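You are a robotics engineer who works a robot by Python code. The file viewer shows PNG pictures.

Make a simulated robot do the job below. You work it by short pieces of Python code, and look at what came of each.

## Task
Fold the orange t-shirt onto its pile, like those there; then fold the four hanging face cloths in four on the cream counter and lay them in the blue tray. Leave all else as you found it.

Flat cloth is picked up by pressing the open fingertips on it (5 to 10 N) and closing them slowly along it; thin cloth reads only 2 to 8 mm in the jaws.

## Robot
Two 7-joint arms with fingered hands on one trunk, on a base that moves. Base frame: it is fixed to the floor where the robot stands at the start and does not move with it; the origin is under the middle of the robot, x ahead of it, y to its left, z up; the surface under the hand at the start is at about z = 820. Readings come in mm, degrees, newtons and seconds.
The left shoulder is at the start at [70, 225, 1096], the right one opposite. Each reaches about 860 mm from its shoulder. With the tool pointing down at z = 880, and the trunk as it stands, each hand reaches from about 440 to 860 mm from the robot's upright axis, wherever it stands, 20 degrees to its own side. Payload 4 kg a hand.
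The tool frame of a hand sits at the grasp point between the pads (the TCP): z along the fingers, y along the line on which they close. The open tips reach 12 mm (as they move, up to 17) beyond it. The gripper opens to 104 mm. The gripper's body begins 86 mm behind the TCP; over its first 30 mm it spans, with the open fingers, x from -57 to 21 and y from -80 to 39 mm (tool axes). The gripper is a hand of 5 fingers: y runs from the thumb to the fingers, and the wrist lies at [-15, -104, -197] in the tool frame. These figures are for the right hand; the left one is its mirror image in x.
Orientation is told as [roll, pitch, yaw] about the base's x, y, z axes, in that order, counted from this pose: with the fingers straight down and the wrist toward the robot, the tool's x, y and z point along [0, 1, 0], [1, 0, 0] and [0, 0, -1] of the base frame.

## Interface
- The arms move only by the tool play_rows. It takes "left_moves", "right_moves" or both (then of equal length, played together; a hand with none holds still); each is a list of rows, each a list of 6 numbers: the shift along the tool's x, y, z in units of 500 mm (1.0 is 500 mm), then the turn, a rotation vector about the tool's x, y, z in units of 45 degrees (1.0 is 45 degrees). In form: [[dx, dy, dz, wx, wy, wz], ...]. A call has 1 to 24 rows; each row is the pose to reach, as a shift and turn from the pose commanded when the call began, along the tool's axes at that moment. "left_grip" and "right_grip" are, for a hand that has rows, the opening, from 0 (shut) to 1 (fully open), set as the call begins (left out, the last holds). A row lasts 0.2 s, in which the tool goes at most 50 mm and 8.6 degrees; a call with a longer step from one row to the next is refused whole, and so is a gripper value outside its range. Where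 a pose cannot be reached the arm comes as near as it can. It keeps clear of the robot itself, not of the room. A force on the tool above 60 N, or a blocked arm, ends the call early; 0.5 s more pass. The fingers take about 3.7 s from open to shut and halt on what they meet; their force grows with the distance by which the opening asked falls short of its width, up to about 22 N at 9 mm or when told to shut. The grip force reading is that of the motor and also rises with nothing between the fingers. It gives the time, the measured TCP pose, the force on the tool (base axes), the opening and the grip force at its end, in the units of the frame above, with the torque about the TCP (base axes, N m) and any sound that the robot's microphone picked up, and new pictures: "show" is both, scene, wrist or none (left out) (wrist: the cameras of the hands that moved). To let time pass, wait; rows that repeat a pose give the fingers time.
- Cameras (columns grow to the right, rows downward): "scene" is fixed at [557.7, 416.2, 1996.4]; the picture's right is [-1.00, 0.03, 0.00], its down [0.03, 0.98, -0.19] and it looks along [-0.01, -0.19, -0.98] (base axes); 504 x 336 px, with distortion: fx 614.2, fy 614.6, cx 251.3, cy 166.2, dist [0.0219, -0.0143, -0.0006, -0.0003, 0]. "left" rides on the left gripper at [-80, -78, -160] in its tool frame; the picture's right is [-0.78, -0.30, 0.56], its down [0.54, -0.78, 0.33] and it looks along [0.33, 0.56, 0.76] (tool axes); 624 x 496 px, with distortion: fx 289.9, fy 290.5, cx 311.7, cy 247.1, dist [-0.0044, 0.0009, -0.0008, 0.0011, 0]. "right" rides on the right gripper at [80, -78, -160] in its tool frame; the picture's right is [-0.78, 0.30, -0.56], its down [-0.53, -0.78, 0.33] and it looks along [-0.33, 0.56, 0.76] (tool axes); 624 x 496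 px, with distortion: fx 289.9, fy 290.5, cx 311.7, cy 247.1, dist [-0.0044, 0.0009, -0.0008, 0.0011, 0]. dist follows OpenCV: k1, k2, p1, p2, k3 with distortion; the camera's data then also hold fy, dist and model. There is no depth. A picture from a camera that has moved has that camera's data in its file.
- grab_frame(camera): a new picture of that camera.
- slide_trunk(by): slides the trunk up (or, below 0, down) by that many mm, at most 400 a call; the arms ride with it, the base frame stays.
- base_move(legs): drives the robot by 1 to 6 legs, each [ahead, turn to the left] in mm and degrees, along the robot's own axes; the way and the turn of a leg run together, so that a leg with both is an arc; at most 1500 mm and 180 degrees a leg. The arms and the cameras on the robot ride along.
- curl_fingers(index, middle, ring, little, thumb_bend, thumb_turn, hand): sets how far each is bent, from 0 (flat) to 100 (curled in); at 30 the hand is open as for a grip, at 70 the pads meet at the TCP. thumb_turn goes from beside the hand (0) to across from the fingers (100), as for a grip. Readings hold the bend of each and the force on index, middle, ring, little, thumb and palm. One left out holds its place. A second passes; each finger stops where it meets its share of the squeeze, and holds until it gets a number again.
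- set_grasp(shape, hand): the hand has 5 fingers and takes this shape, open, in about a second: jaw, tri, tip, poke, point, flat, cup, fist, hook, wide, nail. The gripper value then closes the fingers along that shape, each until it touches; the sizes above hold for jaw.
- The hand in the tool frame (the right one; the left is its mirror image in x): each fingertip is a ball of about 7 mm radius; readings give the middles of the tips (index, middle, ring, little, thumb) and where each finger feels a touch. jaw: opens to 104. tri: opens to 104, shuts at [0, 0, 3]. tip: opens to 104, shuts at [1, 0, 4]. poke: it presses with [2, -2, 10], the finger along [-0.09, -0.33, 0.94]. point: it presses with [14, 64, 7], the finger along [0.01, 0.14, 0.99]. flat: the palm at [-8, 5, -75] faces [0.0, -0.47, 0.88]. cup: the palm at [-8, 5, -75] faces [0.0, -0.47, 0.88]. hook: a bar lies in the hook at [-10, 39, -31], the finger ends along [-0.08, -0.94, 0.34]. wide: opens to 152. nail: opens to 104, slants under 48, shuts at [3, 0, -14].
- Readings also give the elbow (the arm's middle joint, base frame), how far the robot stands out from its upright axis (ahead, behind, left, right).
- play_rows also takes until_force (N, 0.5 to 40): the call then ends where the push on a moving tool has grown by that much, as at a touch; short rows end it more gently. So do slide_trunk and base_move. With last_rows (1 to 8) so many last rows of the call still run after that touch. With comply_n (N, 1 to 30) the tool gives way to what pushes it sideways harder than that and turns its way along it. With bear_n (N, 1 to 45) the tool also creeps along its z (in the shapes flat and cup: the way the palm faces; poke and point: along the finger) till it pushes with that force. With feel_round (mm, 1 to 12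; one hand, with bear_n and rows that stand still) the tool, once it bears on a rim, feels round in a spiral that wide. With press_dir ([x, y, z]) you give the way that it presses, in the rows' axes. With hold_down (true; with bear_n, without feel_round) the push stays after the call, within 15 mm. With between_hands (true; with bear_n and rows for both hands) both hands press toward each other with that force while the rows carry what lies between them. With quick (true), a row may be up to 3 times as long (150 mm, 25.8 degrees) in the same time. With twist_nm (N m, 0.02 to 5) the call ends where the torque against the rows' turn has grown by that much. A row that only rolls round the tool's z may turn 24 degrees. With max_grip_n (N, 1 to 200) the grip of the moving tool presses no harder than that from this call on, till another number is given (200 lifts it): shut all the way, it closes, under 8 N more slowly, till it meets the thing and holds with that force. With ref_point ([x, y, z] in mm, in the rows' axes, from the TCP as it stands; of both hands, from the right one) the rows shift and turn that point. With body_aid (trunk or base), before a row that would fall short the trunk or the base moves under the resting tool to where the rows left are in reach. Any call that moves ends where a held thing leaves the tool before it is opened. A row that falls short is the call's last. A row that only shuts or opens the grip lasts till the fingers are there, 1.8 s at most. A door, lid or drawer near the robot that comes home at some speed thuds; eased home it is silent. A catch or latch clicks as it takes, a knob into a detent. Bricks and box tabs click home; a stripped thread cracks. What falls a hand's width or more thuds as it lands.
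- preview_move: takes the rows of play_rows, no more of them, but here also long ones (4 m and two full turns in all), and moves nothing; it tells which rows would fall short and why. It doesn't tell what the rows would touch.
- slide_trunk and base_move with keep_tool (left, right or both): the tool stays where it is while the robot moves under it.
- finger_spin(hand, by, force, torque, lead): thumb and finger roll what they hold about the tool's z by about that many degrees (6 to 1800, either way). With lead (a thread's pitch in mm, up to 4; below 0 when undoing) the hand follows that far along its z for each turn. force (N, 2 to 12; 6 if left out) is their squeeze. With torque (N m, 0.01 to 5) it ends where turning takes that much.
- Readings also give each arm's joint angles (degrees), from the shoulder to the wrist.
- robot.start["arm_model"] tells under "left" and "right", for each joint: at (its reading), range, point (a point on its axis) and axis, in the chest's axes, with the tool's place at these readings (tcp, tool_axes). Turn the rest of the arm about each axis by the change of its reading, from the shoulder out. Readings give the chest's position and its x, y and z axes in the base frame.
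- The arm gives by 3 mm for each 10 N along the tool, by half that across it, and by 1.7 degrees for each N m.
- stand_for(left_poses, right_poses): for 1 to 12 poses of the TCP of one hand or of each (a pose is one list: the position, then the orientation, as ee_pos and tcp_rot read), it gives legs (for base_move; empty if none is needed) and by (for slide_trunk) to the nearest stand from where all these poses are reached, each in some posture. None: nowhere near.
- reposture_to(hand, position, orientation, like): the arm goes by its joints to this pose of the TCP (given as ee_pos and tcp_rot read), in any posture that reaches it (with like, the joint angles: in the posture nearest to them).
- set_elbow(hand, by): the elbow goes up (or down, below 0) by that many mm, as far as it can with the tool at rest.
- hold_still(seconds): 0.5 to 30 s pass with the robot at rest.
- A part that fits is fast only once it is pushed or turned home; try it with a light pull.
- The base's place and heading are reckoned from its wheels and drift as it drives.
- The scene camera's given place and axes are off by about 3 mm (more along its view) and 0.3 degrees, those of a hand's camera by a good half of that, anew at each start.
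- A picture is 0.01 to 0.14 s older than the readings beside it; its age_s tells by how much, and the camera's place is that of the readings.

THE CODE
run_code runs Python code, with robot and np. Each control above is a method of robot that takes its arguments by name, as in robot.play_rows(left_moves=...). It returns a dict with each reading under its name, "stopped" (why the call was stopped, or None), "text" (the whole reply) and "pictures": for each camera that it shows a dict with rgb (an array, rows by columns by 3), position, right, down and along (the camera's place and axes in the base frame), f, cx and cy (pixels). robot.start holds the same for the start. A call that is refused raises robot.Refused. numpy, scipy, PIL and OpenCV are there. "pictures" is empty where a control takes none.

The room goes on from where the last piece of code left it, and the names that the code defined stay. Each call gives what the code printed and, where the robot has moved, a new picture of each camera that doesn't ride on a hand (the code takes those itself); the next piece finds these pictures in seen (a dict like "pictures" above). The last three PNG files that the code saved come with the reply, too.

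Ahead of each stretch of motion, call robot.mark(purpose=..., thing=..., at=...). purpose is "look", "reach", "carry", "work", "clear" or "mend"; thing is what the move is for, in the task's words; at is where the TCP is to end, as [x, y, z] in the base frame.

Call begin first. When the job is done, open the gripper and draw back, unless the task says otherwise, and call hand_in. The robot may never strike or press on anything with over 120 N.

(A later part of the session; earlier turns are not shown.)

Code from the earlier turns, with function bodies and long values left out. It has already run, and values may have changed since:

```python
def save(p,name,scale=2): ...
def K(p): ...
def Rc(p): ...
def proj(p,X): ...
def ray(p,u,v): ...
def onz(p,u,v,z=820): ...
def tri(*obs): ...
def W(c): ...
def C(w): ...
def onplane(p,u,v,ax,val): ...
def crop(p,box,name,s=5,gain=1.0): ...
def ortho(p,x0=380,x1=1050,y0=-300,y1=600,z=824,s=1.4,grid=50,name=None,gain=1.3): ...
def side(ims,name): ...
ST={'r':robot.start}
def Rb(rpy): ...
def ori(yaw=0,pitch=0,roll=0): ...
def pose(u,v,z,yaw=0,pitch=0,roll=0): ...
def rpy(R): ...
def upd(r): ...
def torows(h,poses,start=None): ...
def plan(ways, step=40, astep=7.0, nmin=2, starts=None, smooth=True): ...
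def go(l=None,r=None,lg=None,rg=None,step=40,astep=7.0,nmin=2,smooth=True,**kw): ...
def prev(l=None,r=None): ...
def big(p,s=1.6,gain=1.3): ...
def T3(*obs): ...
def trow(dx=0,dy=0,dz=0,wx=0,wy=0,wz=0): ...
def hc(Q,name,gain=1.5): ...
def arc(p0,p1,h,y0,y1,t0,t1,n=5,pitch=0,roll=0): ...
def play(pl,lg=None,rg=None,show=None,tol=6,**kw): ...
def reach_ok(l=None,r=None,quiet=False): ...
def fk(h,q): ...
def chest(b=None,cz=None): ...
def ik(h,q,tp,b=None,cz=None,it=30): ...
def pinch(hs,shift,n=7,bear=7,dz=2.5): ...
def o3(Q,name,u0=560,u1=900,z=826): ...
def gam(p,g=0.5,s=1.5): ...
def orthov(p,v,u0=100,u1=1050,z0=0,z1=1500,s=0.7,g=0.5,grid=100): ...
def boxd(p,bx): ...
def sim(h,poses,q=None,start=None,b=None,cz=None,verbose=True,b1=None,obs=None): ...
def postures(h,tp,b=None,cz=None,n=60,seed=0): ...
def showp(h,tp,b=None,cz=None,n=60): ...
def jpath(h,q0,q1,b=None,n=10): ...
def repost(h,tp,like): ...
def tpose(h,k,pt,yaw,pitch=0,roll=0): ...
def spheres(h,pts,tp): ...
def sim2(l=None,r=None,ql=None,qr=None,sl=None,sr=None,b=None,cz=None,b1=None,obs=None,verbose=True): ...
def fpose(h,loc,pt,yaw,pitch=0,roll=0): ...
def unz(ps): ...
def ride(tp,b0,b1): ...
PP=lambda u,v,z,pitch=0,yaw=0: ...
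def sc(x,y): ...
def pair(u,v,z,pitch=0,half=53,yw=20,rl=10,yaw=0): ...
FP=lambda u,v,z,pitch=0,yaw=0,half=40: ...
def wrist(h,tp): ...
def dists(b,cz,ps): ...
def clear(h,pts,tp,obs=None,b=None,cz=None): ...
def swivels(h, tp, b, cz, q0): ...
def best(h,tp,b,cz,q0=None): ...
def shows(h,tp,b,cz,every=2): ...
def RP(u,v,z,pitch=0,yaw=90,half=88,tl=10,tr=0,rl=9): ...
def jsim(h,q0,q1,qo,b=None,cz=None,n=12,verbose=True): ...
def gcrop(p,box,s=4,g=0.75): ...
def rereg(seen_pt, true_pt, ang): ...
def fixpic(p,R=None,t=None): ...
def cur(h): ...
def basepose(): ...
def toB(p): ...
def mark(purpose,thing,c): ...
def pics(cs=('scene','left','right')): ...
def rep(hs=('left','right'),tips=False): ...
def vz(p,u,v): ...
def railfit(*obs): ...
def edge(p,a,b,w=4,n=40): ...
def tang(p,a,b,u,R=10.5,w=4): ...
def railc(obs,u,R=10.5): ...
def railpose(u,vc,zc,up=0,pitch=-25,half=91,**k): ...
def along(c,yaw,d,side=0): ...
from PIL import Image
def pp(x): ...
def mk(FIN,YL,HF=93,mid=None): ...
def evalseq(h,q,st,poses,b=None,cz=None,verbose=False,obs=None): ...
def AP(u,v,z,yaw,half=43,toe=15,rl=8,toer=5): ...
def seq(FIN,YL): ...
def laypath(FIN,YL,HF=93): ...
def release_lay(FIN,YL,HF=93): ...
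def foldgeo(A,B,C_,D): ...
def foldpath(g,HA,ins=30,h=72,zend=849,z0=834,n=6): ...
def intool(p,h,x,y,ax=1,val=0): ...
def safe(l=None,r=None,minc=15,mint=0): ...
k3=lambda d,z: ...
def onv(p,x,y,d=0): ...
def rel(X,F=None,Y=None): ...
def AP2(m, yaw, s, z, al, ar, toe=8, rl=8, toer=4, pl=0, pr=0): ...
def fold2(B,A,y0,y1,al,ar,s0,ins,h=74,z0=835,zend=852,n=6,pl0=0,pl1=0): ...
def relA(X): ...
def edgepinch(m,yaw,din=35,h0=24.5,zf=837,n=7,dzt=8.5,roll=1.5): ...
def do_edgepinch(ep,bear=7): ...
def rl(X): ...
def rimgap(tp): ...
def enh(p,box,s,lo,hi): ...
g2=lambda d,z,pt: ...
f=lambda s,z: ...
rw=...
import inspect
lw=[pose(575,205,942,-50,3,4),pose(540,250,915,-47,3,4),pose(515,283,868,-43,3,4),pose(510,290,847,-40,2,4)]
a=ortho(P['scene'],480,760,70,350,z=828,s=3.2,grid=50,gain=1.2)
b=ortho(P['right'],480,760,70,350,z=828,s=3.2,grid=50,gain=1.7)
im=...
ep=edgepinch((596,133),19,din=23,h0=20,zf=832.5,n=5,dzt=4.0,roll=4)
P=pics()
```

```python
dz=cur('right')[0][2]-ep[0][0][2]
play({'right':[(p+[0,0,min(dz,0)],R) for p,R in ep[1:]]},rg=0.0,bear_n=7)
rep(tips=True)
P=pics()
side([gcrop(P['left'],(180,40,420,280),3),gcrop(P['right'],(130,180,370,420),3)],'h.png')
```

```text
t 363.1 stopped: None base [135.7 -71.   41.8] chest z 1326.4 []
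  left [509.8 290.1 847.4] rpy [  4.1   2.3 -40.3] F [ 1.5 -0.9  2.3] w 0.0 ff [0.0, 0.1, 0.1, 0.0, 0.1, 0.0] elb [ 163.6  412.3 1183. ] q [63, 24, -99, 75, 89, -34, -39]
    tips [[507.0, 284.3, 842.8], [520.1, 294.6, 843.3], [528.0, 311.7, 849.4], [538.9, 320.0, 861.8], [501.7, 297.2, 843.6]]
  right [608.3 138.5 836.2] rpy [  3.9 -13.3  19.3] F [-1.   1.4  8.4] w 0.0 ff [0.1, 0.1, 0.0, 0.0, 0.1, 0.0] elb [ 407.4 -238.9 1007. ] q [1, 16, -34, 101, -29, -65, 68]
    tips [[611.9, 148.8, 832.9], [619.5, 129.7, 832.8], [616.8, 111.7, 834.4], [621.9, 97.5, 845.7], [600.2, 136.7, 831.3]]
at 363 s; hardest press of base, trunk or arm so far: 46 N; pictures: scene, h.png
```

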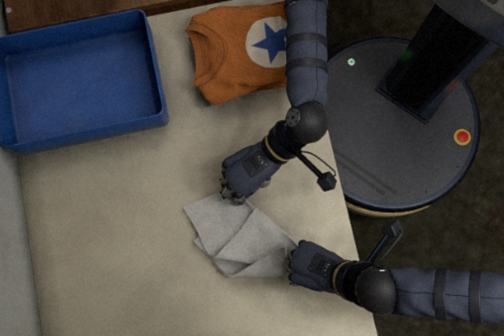

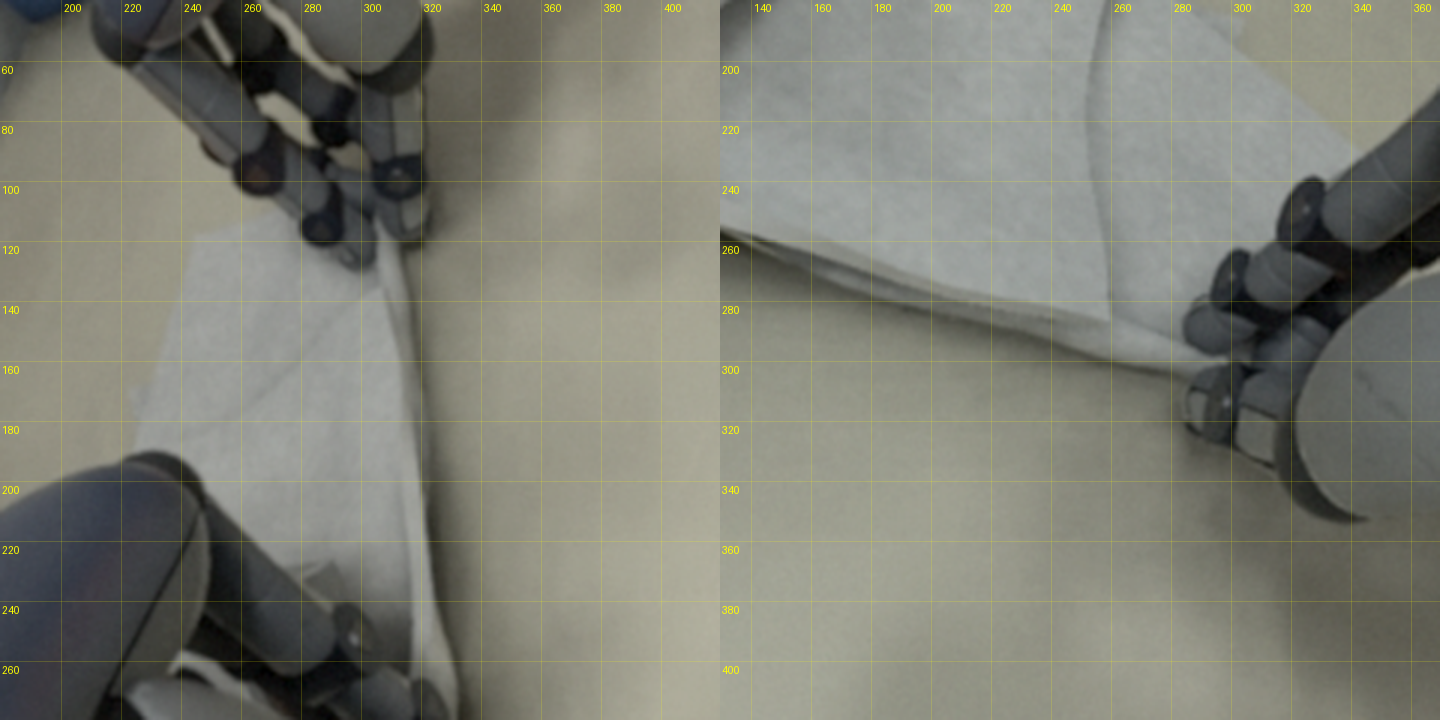

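```python
def MX(c,YL,z,p,half=92,ly=-72,lp=8,lr=4):
    L,Rr=RP(*c,z,p,YL,half=half)
    return (L[0],ori(YL+ly,lp,lr)),Rr
qL=ST['r']['left_joint angles'];qR=ST['r']['right_joint angles']
for FIN_,YL_ in (((570,175),33),((575,190),33),((560,165),30)):
    seq=[MX(along(FIN_,YL_,55),YL_,915,-20),MX(along(FIN_,YL_,120),YL_,990,-30)]+[MX(along(FIN_,YL_,d),YL_,z,p) for d,z,p in ((122,934,-35),(88,903,-36),(48,868,-38),(12,846,-40),(0,841,-40))]
    l,r=unz(seq)
    print(FIN_,YL_,evalseq('left',qL,cur('left'),l)[0],evalseq('right',qR,cur('right'),r)[0])
```

```text
(570, 175) 33 [(0, 38, 36, 'lowc'), (0, 32, 32, 'lowc'), (0, 29, 31, 'lowc'), (0, 30, 32, 'lowc'), (0, 34, 37, 'lowc'), (0, 38, 52, 'lowc'), (0, 40, 56, 'torso')] [(0, 32, 51, 'torso'), (0, 32, 80, 'torso'), (0, 36, 68, 'torso'), (0, 43, 57, 'pile'), (0, 39, 14, 'pile'), (0, 24, -19, 'pile'), (0, 15, -32, 'torso')]
(575, 190) 33 [(0, 38, 30, 'lowc'), (0, 31, 25, 'lowc'), (1, 27, 19, 'lowc'), (0, 29, 25, 'lowc'), (0, 34, 31, 'lowc'), (0, 37, 42, 'lowc'), (0, 40, 54, 'lowc')] [(0, 35, 51, 'torso'), (0, 35, 76, 'torso'), (0, 39, 65, 'torso'), (0, 45, 58, 'pile'), (0, 38, 19, 'pile'), (0, 26, -15, 'pile'), (0, 19, -21, 'pile')]
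(560, 165) 30 [(0, 38, 37, 'lowc'), (0, 32, 36, 'lowc'), (1, 29, 37, 'lowc'), (0, 30, 36, 'lowc'), (0, 34, 41, 'lowc'), (0, 38, 53, 'torso'), (0, 40, 57, 'torso')] [(0, 29, 51, 'torso'), (0, 29, 80, 'torso'), (0, 33, 69, 'torso'), (0, 39, 57, 'pile'), (0, 40, 12, 'pile'), (0, 34, -21, 'pile'), (0, 34, -27, 'pile')]
at 363 s; hardest press of base, trunk or arm so far: 46 N; pictures: none, as the robot has not moved
```

```python
for FIN_,YL_,pm,lp in (((578,200),36,-40,8),((578,200),36,-28,10),((585,190),33,-26,10),((590,190),35,-26,12)):
    seq=[MX(along(FIN_,YL_,55),YL_,915,-20,lp=lp),MX(along(FIN_,YL_,120),YL_,990,-30,lp=lp)]+[MX(along(FIN_,YL_,d),YL_,z,max(p,pm),lp=lp) for d,z,p in ((122,934,-35),(88,903,-36),(48,868,-38),(12,846,-40),(0,841,-40))]
    l,r=unz(seq)
    print(FIN_,YL_,evalseq('left',qL,cur('left'),l)[0],evalseq('right',qR,cur('right'),r)[0])
```

```text
(578, 200) 36 [(0, 39, 26, 'lowc'), (0, 32, 16, 'lowc'), (1, 29, 9, 'lowc'), (0, 31, 16, 'lowc'), (0, 35, 26, 'lowc'), (0, 38, 38, 'lowc'), (0, 41, 51, 'lowc')] [(0, 37, 51, 'torso'), (0, 37, 75, 'torso'), (0, 42, 64, 'torso'), (0, 45, 58, 'pile'), (0, 37, 18, 'pile'), (0, 26, -14, 'pile'), (0, 23, -20, 'pile')]
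(578, 200) 36 [(0, 38, 29, 'lowc'), (0, 31, 20, 'lowc'), (1, 27, 14, 'lowc'), (0, 29, 20, 'lowc'), (0, 34, 28, 'lowc'), (0, 37, 41, 'lowc'), (0, 40, 53, 'lowc')] [(0, 37, 51, 'torso'), (0, 37, 75, 'torso'), (0, 42, 70, 'torso'), (0, 46, 68, 'torso'), (0, 45, 51, 'pile'), (0, 44, 28, 'pile'), (0, 43, 20, 'pile')]
(585, 190) 33 [(0, 35, 32, 'lowc'), (0, 27, 30, 'lowc'), (0, 23, 23, 'lowc'), (0, 25, 30, 'lowc'), (0, 30, 37, 'lowc'), (0, 34, 46, 'lowc'), (0, 37, 52, 'torso')] [(0, 36, 51, 'torso'), (0, 36, 77, 'torso'), (0, 40, 73, 'torso'), (0, 44, 71, 'torso'), (0, 43, 56, 'pile'), (0, 42, 29, 'pile'), (0, 42, 22, 'pile')]
(590, 190) 35 [(0, 34, 34, 'lowc'), (0, 26, 35, 'lowc'), (0, 21, 28, 'lowc'), (0, 24, 33, 'torso'), (0, 29, 40, 'torso'), (0, 33, 46, 'torso'), (0, 35, 50, 'torso')] [(0, 37, 51, 'torso'), (0, 37, 78, 'torso'), (0, 42, 74, 'torso'), (0, 46, 73, 'torso'), (0, 45, 56, 'pile'), (0, 43, 29, 'pile'), (0, 43, 21, 'pile')]
at 363 s; hardest press of base, trunk or arm so far: 46 N; pictures: none, as the robot has not moved
```

```python
FIN,YL=(585,190),33
seq=[MX(along(FIN,YL,25),YL,880,-16,half=92,lp=6),MX(along(FIN,YL,75),YL,945,-22,half=94,lp=10),MX(along(FIN,YL,120),YL,1000,-28,half=95,lp=10)]
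l,r=unz(seq)
if safe(l,r):
    mark('mend','beige face cloth',r[-1])
    go(l,r,step=28)
rep()
P=pics()
side([gam(P['left'],0.7,1.4),gam(P['right'],0.7,1.4)],'h.png')
ortho(P['scene'],420,900,-60,520,z=900,s=1.6,name='o.png')
```

```text
left end q [79, 5, -91, 47, 100, -58, -45] elb [ 275.  365. 1264.] err 0 {'lowc': 30}
right end q [17, 33, -29, 108, -4, -52, 55] elb [ 526. -255. 1062.] err 0 {}
t 365.3 stopped: None base [135.6 -70.9  41.8] chest z 1326.6 []
  left [634.9 335.8 999.3] rpy [  3.7   9.8 -38.8] F [ 0.1 -0.6 -1. ] w 0.0 ff [0.0, 0.0, 0.0, 0.0, 0.0, 0.0] elb [ 276.   361.1 1261. ] q [78, 4, -90, 45, 99, -59, -46]
  right [738.4 173.7 995.3] rpy [  9.3 -27.6  32.7] F [-1.4  1.9 -0.7] w 0.0 ff [0.0, 0.0, 0.0, 0.0, 0.0, 0.0] elb [ 522.3 -256.8 1061. ] q [16, 33, -29, 107, -4, -51, 55]
at 366 s; hardest press of base, trunk or arm so far: 46 N; pictures: scene, h.png, o.png
```

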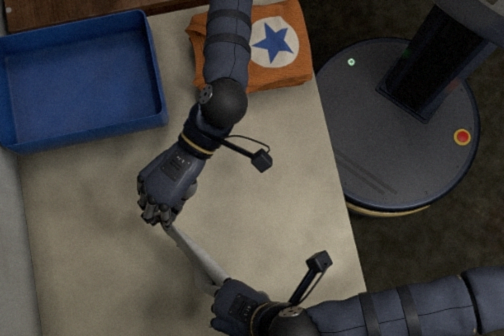

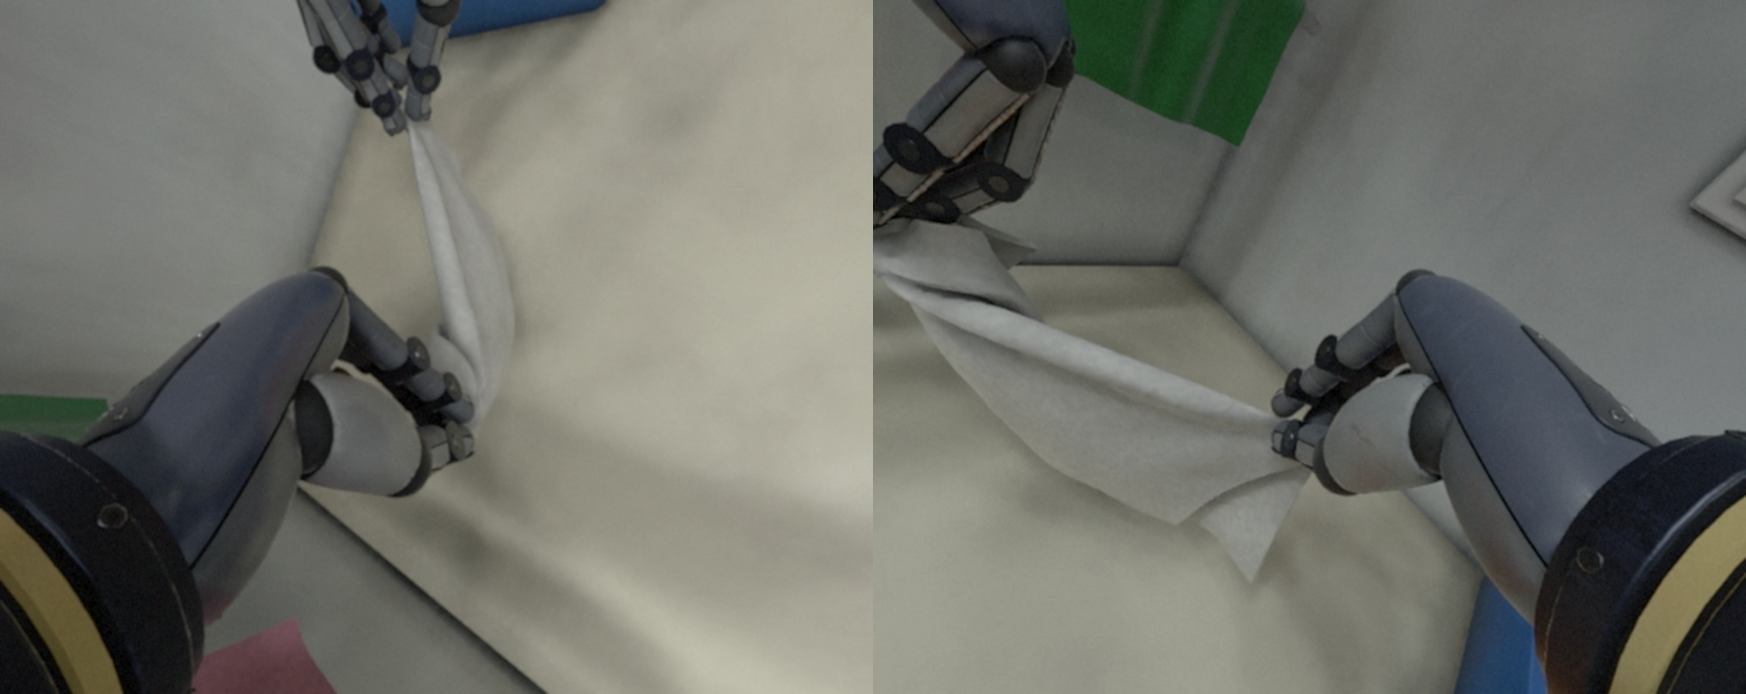

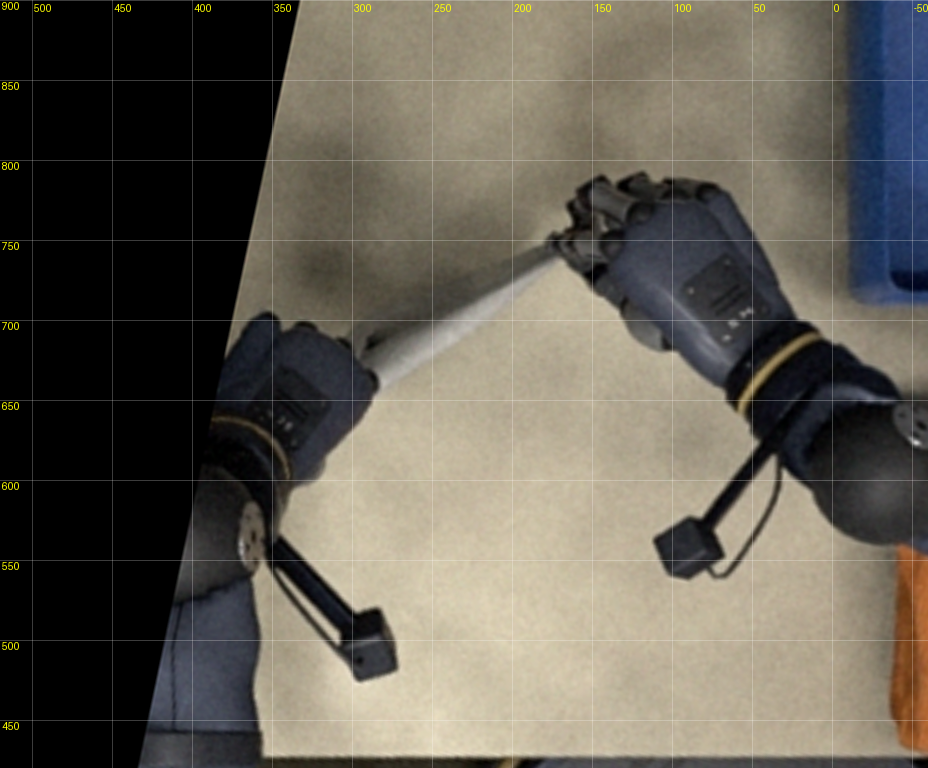

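```python
gcrop(P['right'],(0,110,340,430),4.5,0.6).save('r.png')
gcrop(P['left'],(200,60,400,360),4,0.6).save('l.png')
```

```text
at 366 s; hardest press of base, trunk or arm so far: 46 N; pictures: r.png, l.png
```

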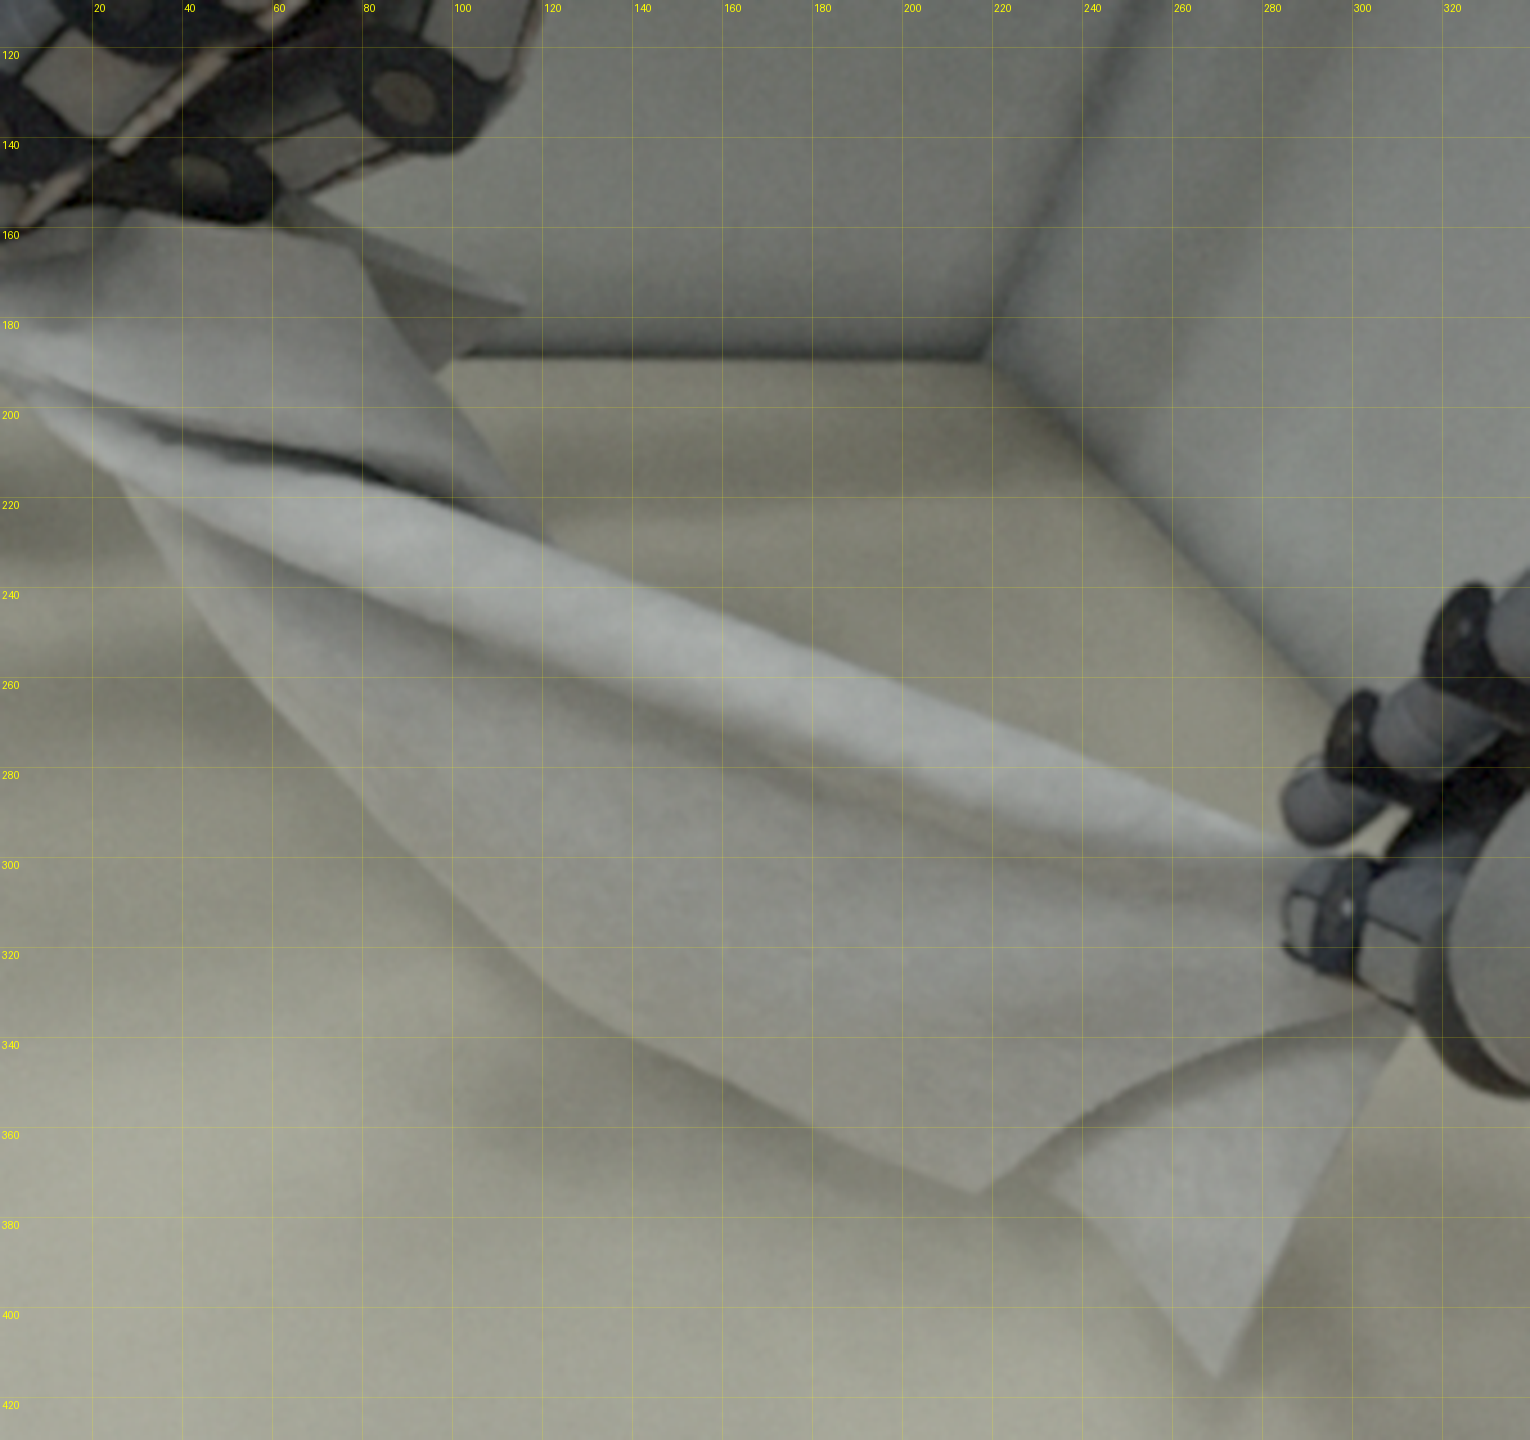

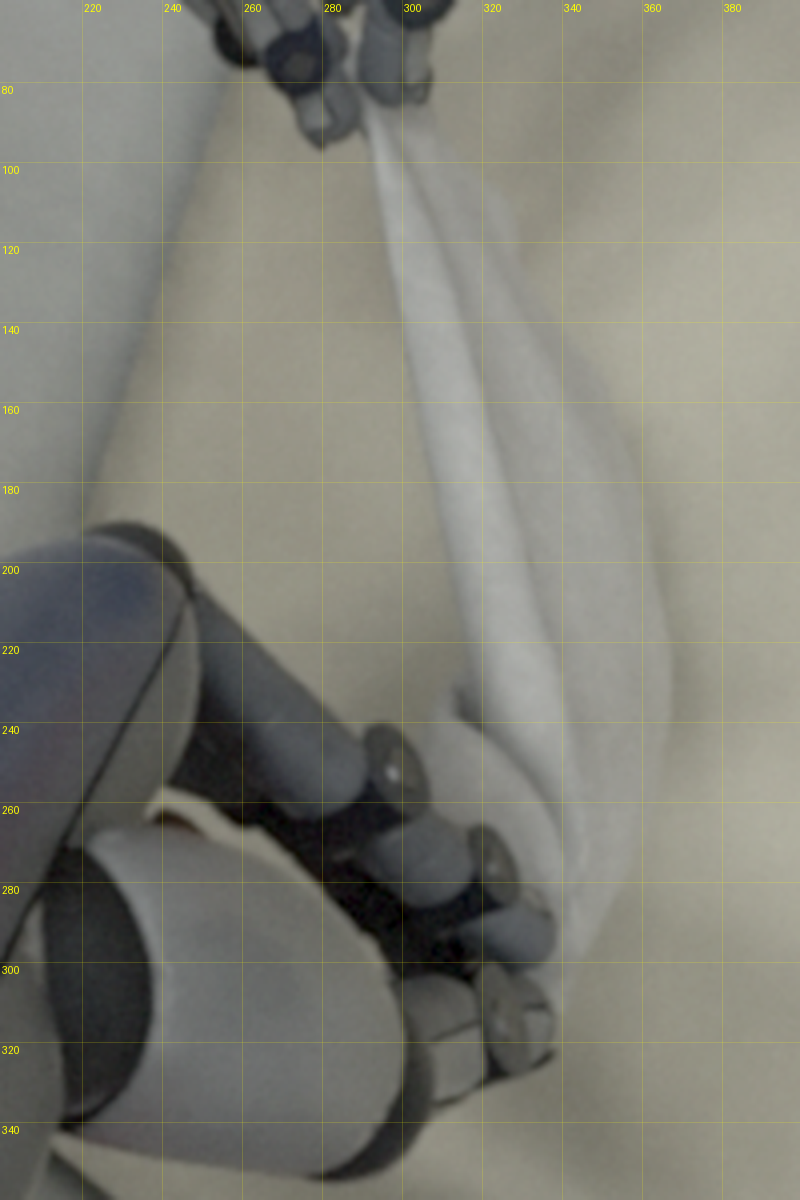

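```python
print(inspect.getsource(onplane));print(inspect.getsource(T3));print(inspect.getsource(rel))
Lp=cur('left')[0]
for px in ((78,166),(115,178),(216,374),(270,415),(120,328)):
    out=[]
    for z in (1000,980,960,940,920,900,880,860):
        try:
            X=np.array(onplane(P['right'],px,z))
        except Exception as e:
            X=np.array(onplane(P['right'],*px,z))
        out.append((np.round(X).astype(int).tolist(),round(np.linalg.norm(X-Lp))))
    print(px,out)
gcrop(P['scene'],(150,210,280,335),8,0.8).save('s.png')
```

```text
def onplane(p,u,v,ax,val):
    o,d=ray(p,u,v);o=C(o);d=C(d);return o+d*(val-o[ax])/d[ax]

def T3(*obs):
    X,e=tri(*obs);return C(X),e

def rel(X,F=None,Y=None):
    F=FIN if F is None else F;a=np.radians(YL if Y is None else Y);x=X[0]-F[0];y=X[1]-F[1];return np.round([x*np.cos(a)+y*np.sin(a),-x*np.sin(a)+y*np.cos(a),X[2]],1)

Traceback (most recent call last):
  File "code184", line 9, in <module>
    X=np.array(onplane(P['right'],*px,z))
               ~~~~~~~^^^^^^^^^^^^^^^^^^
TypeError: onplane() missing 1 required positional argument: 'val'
at 366 s; hardest press of base, trunk or arm so far: 46 N; pictures: none, as the robot has not moved
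```

```python
Lp=cur('left')[0];Rp=cur('right')[0];mid=(Lp+Rp)/2
for px in ((78,166),(115,178),(216,374),(270,415),(120,328)):
    out=[]
    for z in (1000,980,960,940,920,900,880,860):
        X=onplane(P['right'],*px,2,z)
        out.append((np.round(rel(X,mid)).astype(int).tolist(),round(np.linalg.norm(X-Lp)),round(np.linalg.norm(X-Rp))))
    print(px,out)
gcrop(P['scene'],(150,210,280,335),8,0.8).save('s.png')
```

```text
(78, 166) [([10, 60, 1000], 37, 157), ([39, 79, 980], 46, 180), ([67, 97, 960], 77, 208), ([96, 116, 940], 114, 239), ([125, 134, 920], 152, 273), ([154, 152, 900], 191, 308), ([182, 171, 880], 230, 344), ([211, 190, 860], 269, 381)]
(115, 178) [([17, 43, 1000], 55, 140), ([47, 58, 980], 62, 162), ([77, 74, 960], 88, 190), ([107, 89, 940], 122, 221), ([137, 105, 920], 158, 255), ([167, 120, 900], 195, 289), ([197, 135, 880], 233, 325), ([227, 151, 860], 271, 362)]
(216, 374) [([-76, -58, 1000], 172, 84), ([-63, -61, 980], 170, 73), ([-49, -64, 960], 172, 68), ([-36, -67, 940], 177, 72), ([-23, -69, 920], 185, 83), ([-9, -72, 900], 196, 99), ([4, -75, 880], 209, 117), ([17, -78, 860], 224, 138)]
(270, 415) [([-84, -84, 1000], 199, 84), ([-72, -92, 980], 202, 73), ([-60, -100, 960], 208, 69), ([-48, -107, 940], 217, 73), ([-36, -115, 920], 228, 85), ([-24, -122, 900], 241, 101), ([-12, -130, 880], 256, 121), ([0, -137, 860], 272, 141)]
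(120, 328) [([-74, -17, 1000], 136, 107), ([-60, -13, 980], 126, 103), ([-46, -8, 960], 121, 105), ([-32, -4, 940], 121, 112), ([-18, 1, 920], 125, 124), ([-5, 5, 900], 135, 139), ([9, 10, 880], 147, 157), ([23, 14, 860], 163, 176)]
at 366 s; hardest press of base, trunk or arm so far: 46 N; pictures: s.png
```

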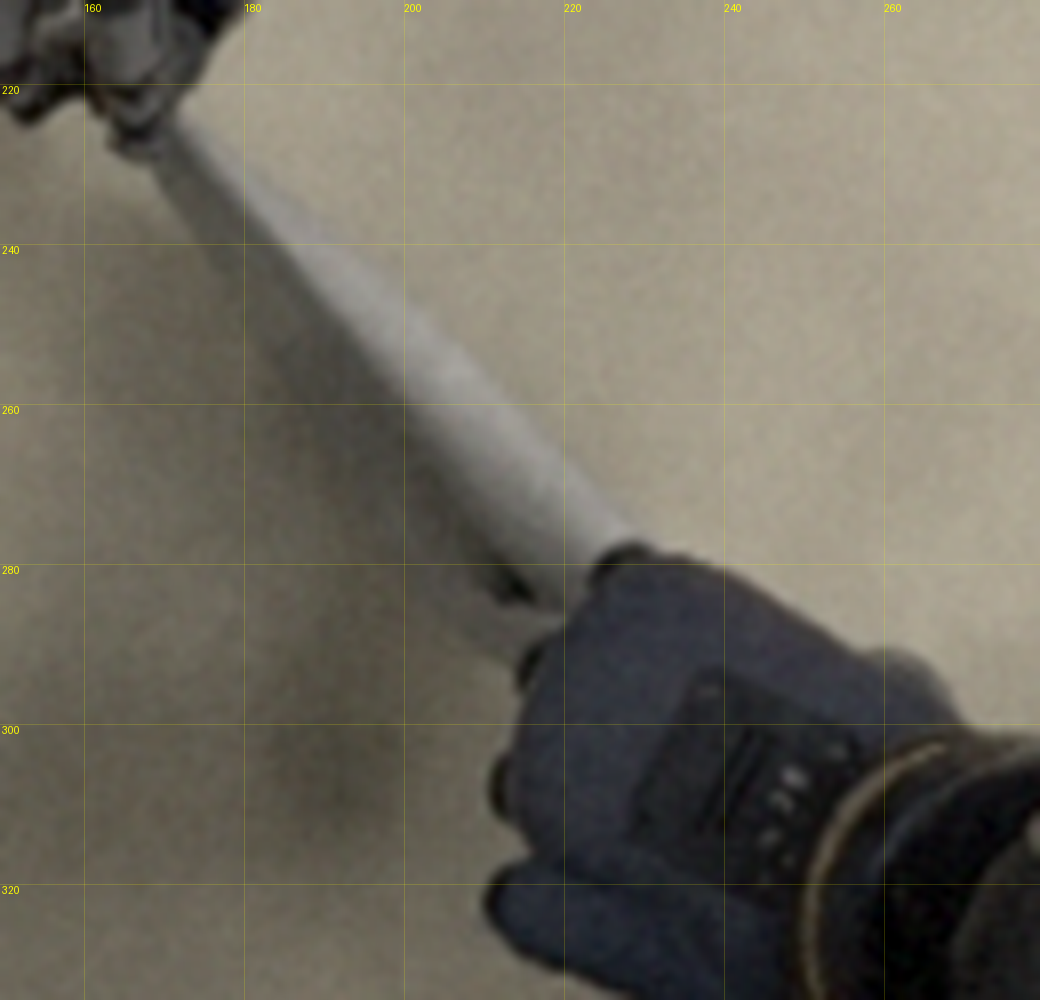

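```python
c=along(FIN,YL,120)
L1,R1=RP(*c,1000,-25,YL,half=97,rl=26,tl=5)
R1=RP(*c,1000,-28,YL,half=97)[1]
print(np.round(L1[0]),rpy(L1[1]))
print(evalseq('left',ST['r']['left_joint angles'],cur('left'),[L1],verbose=True)[0])
if safe([L1],[R1]):
    mark('mend','beige face cloth',L1)
    go([L1],[R1],step=28,astep=7)
rep()
P=pics()
side([gam(P['left'],0.7,1.4),gam(P['right'],0.7,1.4)],'h.png')
gcrop(P['scene'],(120,180,280,335),6,0.8).save('s.png')
```

```text
[ 633.  337. 1000.] [-23.7 -24.9  27.5]
   l [ 633.  337. 1000.] (0, 29, 5, 'lowc') [47, 24, -65, 86, 18, -30, 61] [ 133.  386. 1124.]
[(0, 29, 5, 'lowc')]
left end q [47, 24, -65, 86, 18, -30, 61] elb [ 133.  386. 1124.] err 0 {'lowc': 5}
right end q [16, 33, -29, 108, -4, -52, 54] elb [ 525. -256. 1062.] err 0 {}
t 365.3 stopped: None base [135.6 -70.9  41.8] chest z 1326.6 []
  left [634.9 335.8 999.3] rpy [  3.7   9.8 -38.8] F [ 0.1 -0.6 -1. ] w 0.0 ff [0.0, 0.0, 0.0, 0.0, 0.0, 0.0] elb [ 276.   361.1 1261. ] q [78, 4, -90, 45, 99, -59, -46]
  right [738.4 173.7 995.3] rpy [  9.3 -27.6  32.7] F [-1.4  1.9 -0.7] w 0.0 ff [0.0, 0.0, 0.0, 0.0, 0.0, 0.0] elb [ 522.3 -256.8 1061. ] q [16, 33, -29, 107, -4, -51, 55]
at 368 s; hardest press of base, trunk or arm so far: 46 N; pictures: h.png, s.png
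```

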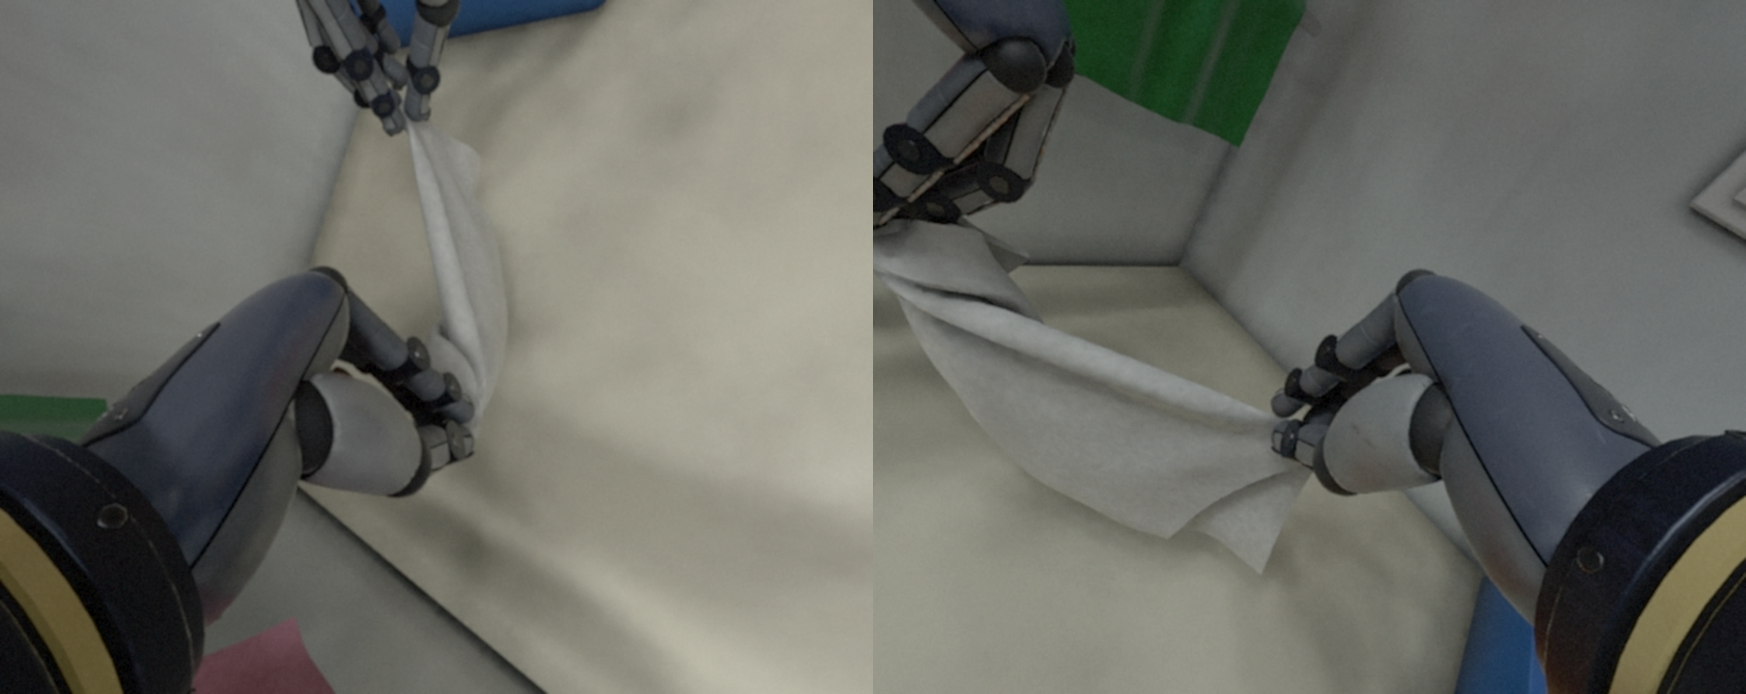

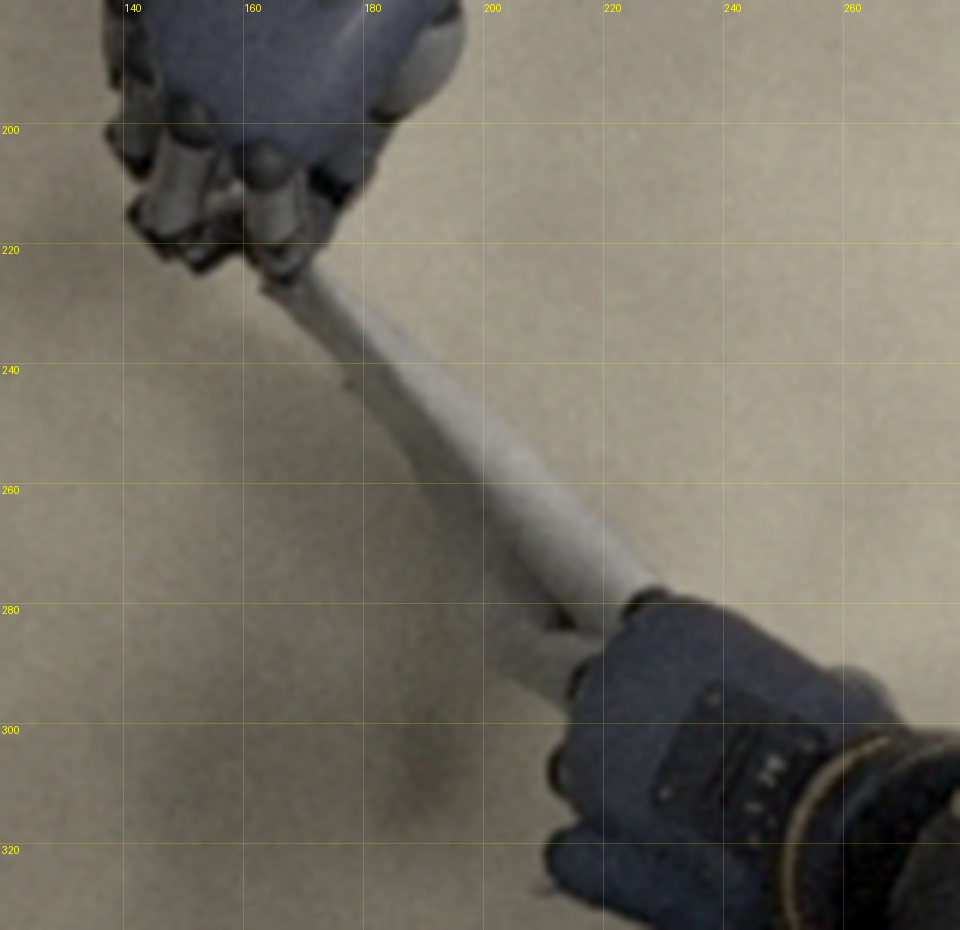

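```python
c=along(FIN,YL,120,-15)
Lm=RP(*c,1000,-10,YL,half=96,rl=5,tl=35)[0]
L1=RP(*c,1000,-25,YL,half=97,rl=26,tl=5)[0]
R1=RP(*c,1000,-28,YL,half=97)[1];Rm=RP(*c,1000,-28,YL,half=96)[1]
if safe([Lm,L1],[Rm,R1]):
    mark('mend','beige face cloth',L1)
    go([Lm,L1],[Rm,R1],step=28,astep=7)
rep()
P=pics()
side([gam(P['left'],0.7,1.4),gam(P['right'],0.7,1.4)],'h.png')
gcrop(P['scene'],(120,180,280,335),6,0.8).save('s.png')
```

```text
left end q [52, 24, -72, 85, 13, -30, 71] elb [ 146.  393. 1140.] err 0 {'lowc': 29}
right end q [16, 35, -28, 108, -3, -50, 54] elb [ 528. -268. 1067.] err 0 {}
t 370.7 stopped: None base [135.7 -71.   41.8] chest z 1326.0 []
  left [640.2 324.7 999.4] rpy [-23.7 -24.7  27.5] F [ 0.2  1.3 -1.8] w 0.0 ff [0.0, 0.0, 0.0, 0.0, 0.0, 0.1] elb [ 144.6  392.  1138. ] q [52, 24, -72, 85, 14, -30, 70]
  right [746.5 161.5 999.8] rpy [  8.9 -28.   32.9] F [-2.   1.   1.4] w 0.0 ff [0.1, 0.0, 0.0, 0.0, 0.1, 0.0] elb [ 526.9 -268.1 1066. ] q [16, 35, -28, 108, -3, -50, 54]
at 371 s; hardest press of base, trunk or arm so far: 46 N; pictures: scene, h.png, s.png
```

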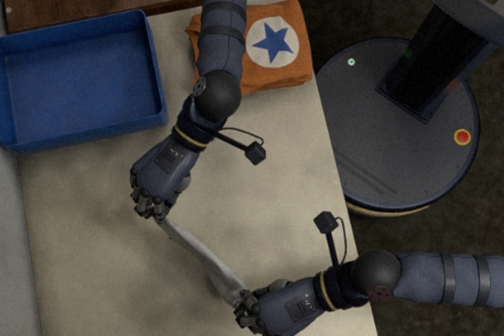

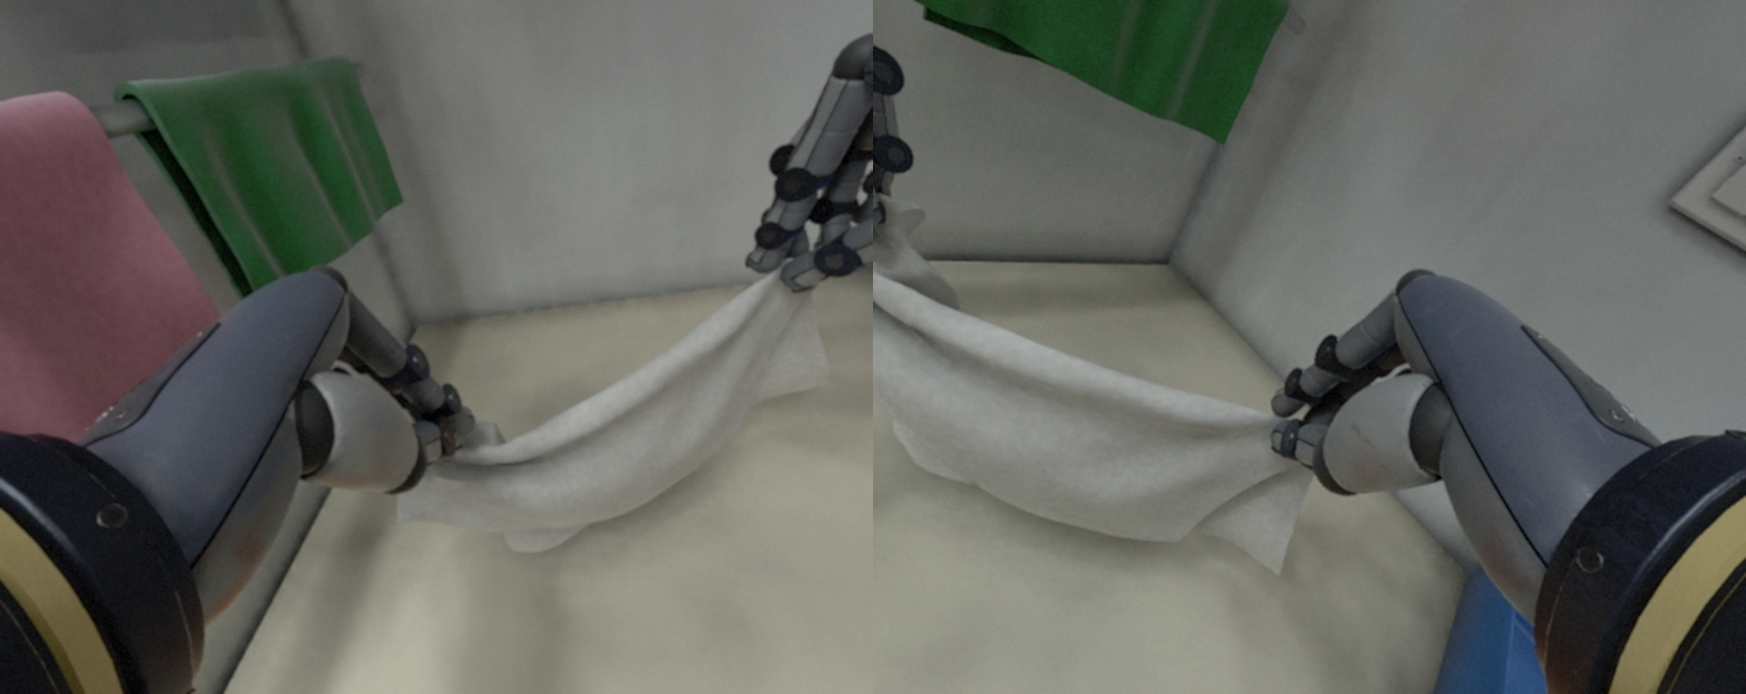

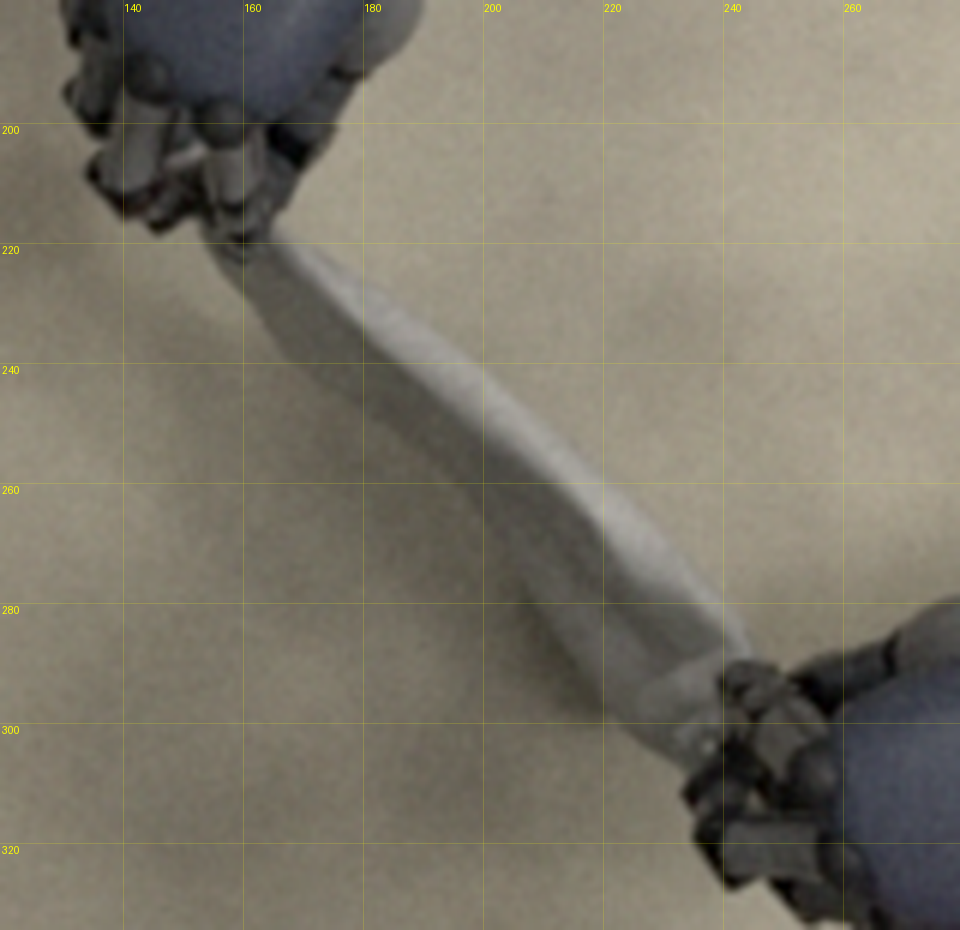

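```python
P=pics()
gcrop(P['left'],(260,170,624,420),4.2,0.6).save('l.png')
gcrop(P['right'],(0,110,340,430),4,0.6).save('r.png')
```

```text
at 373 s; hardest press of base, trunk or arm so far: 46 N; pictures: l.png, r.png
```

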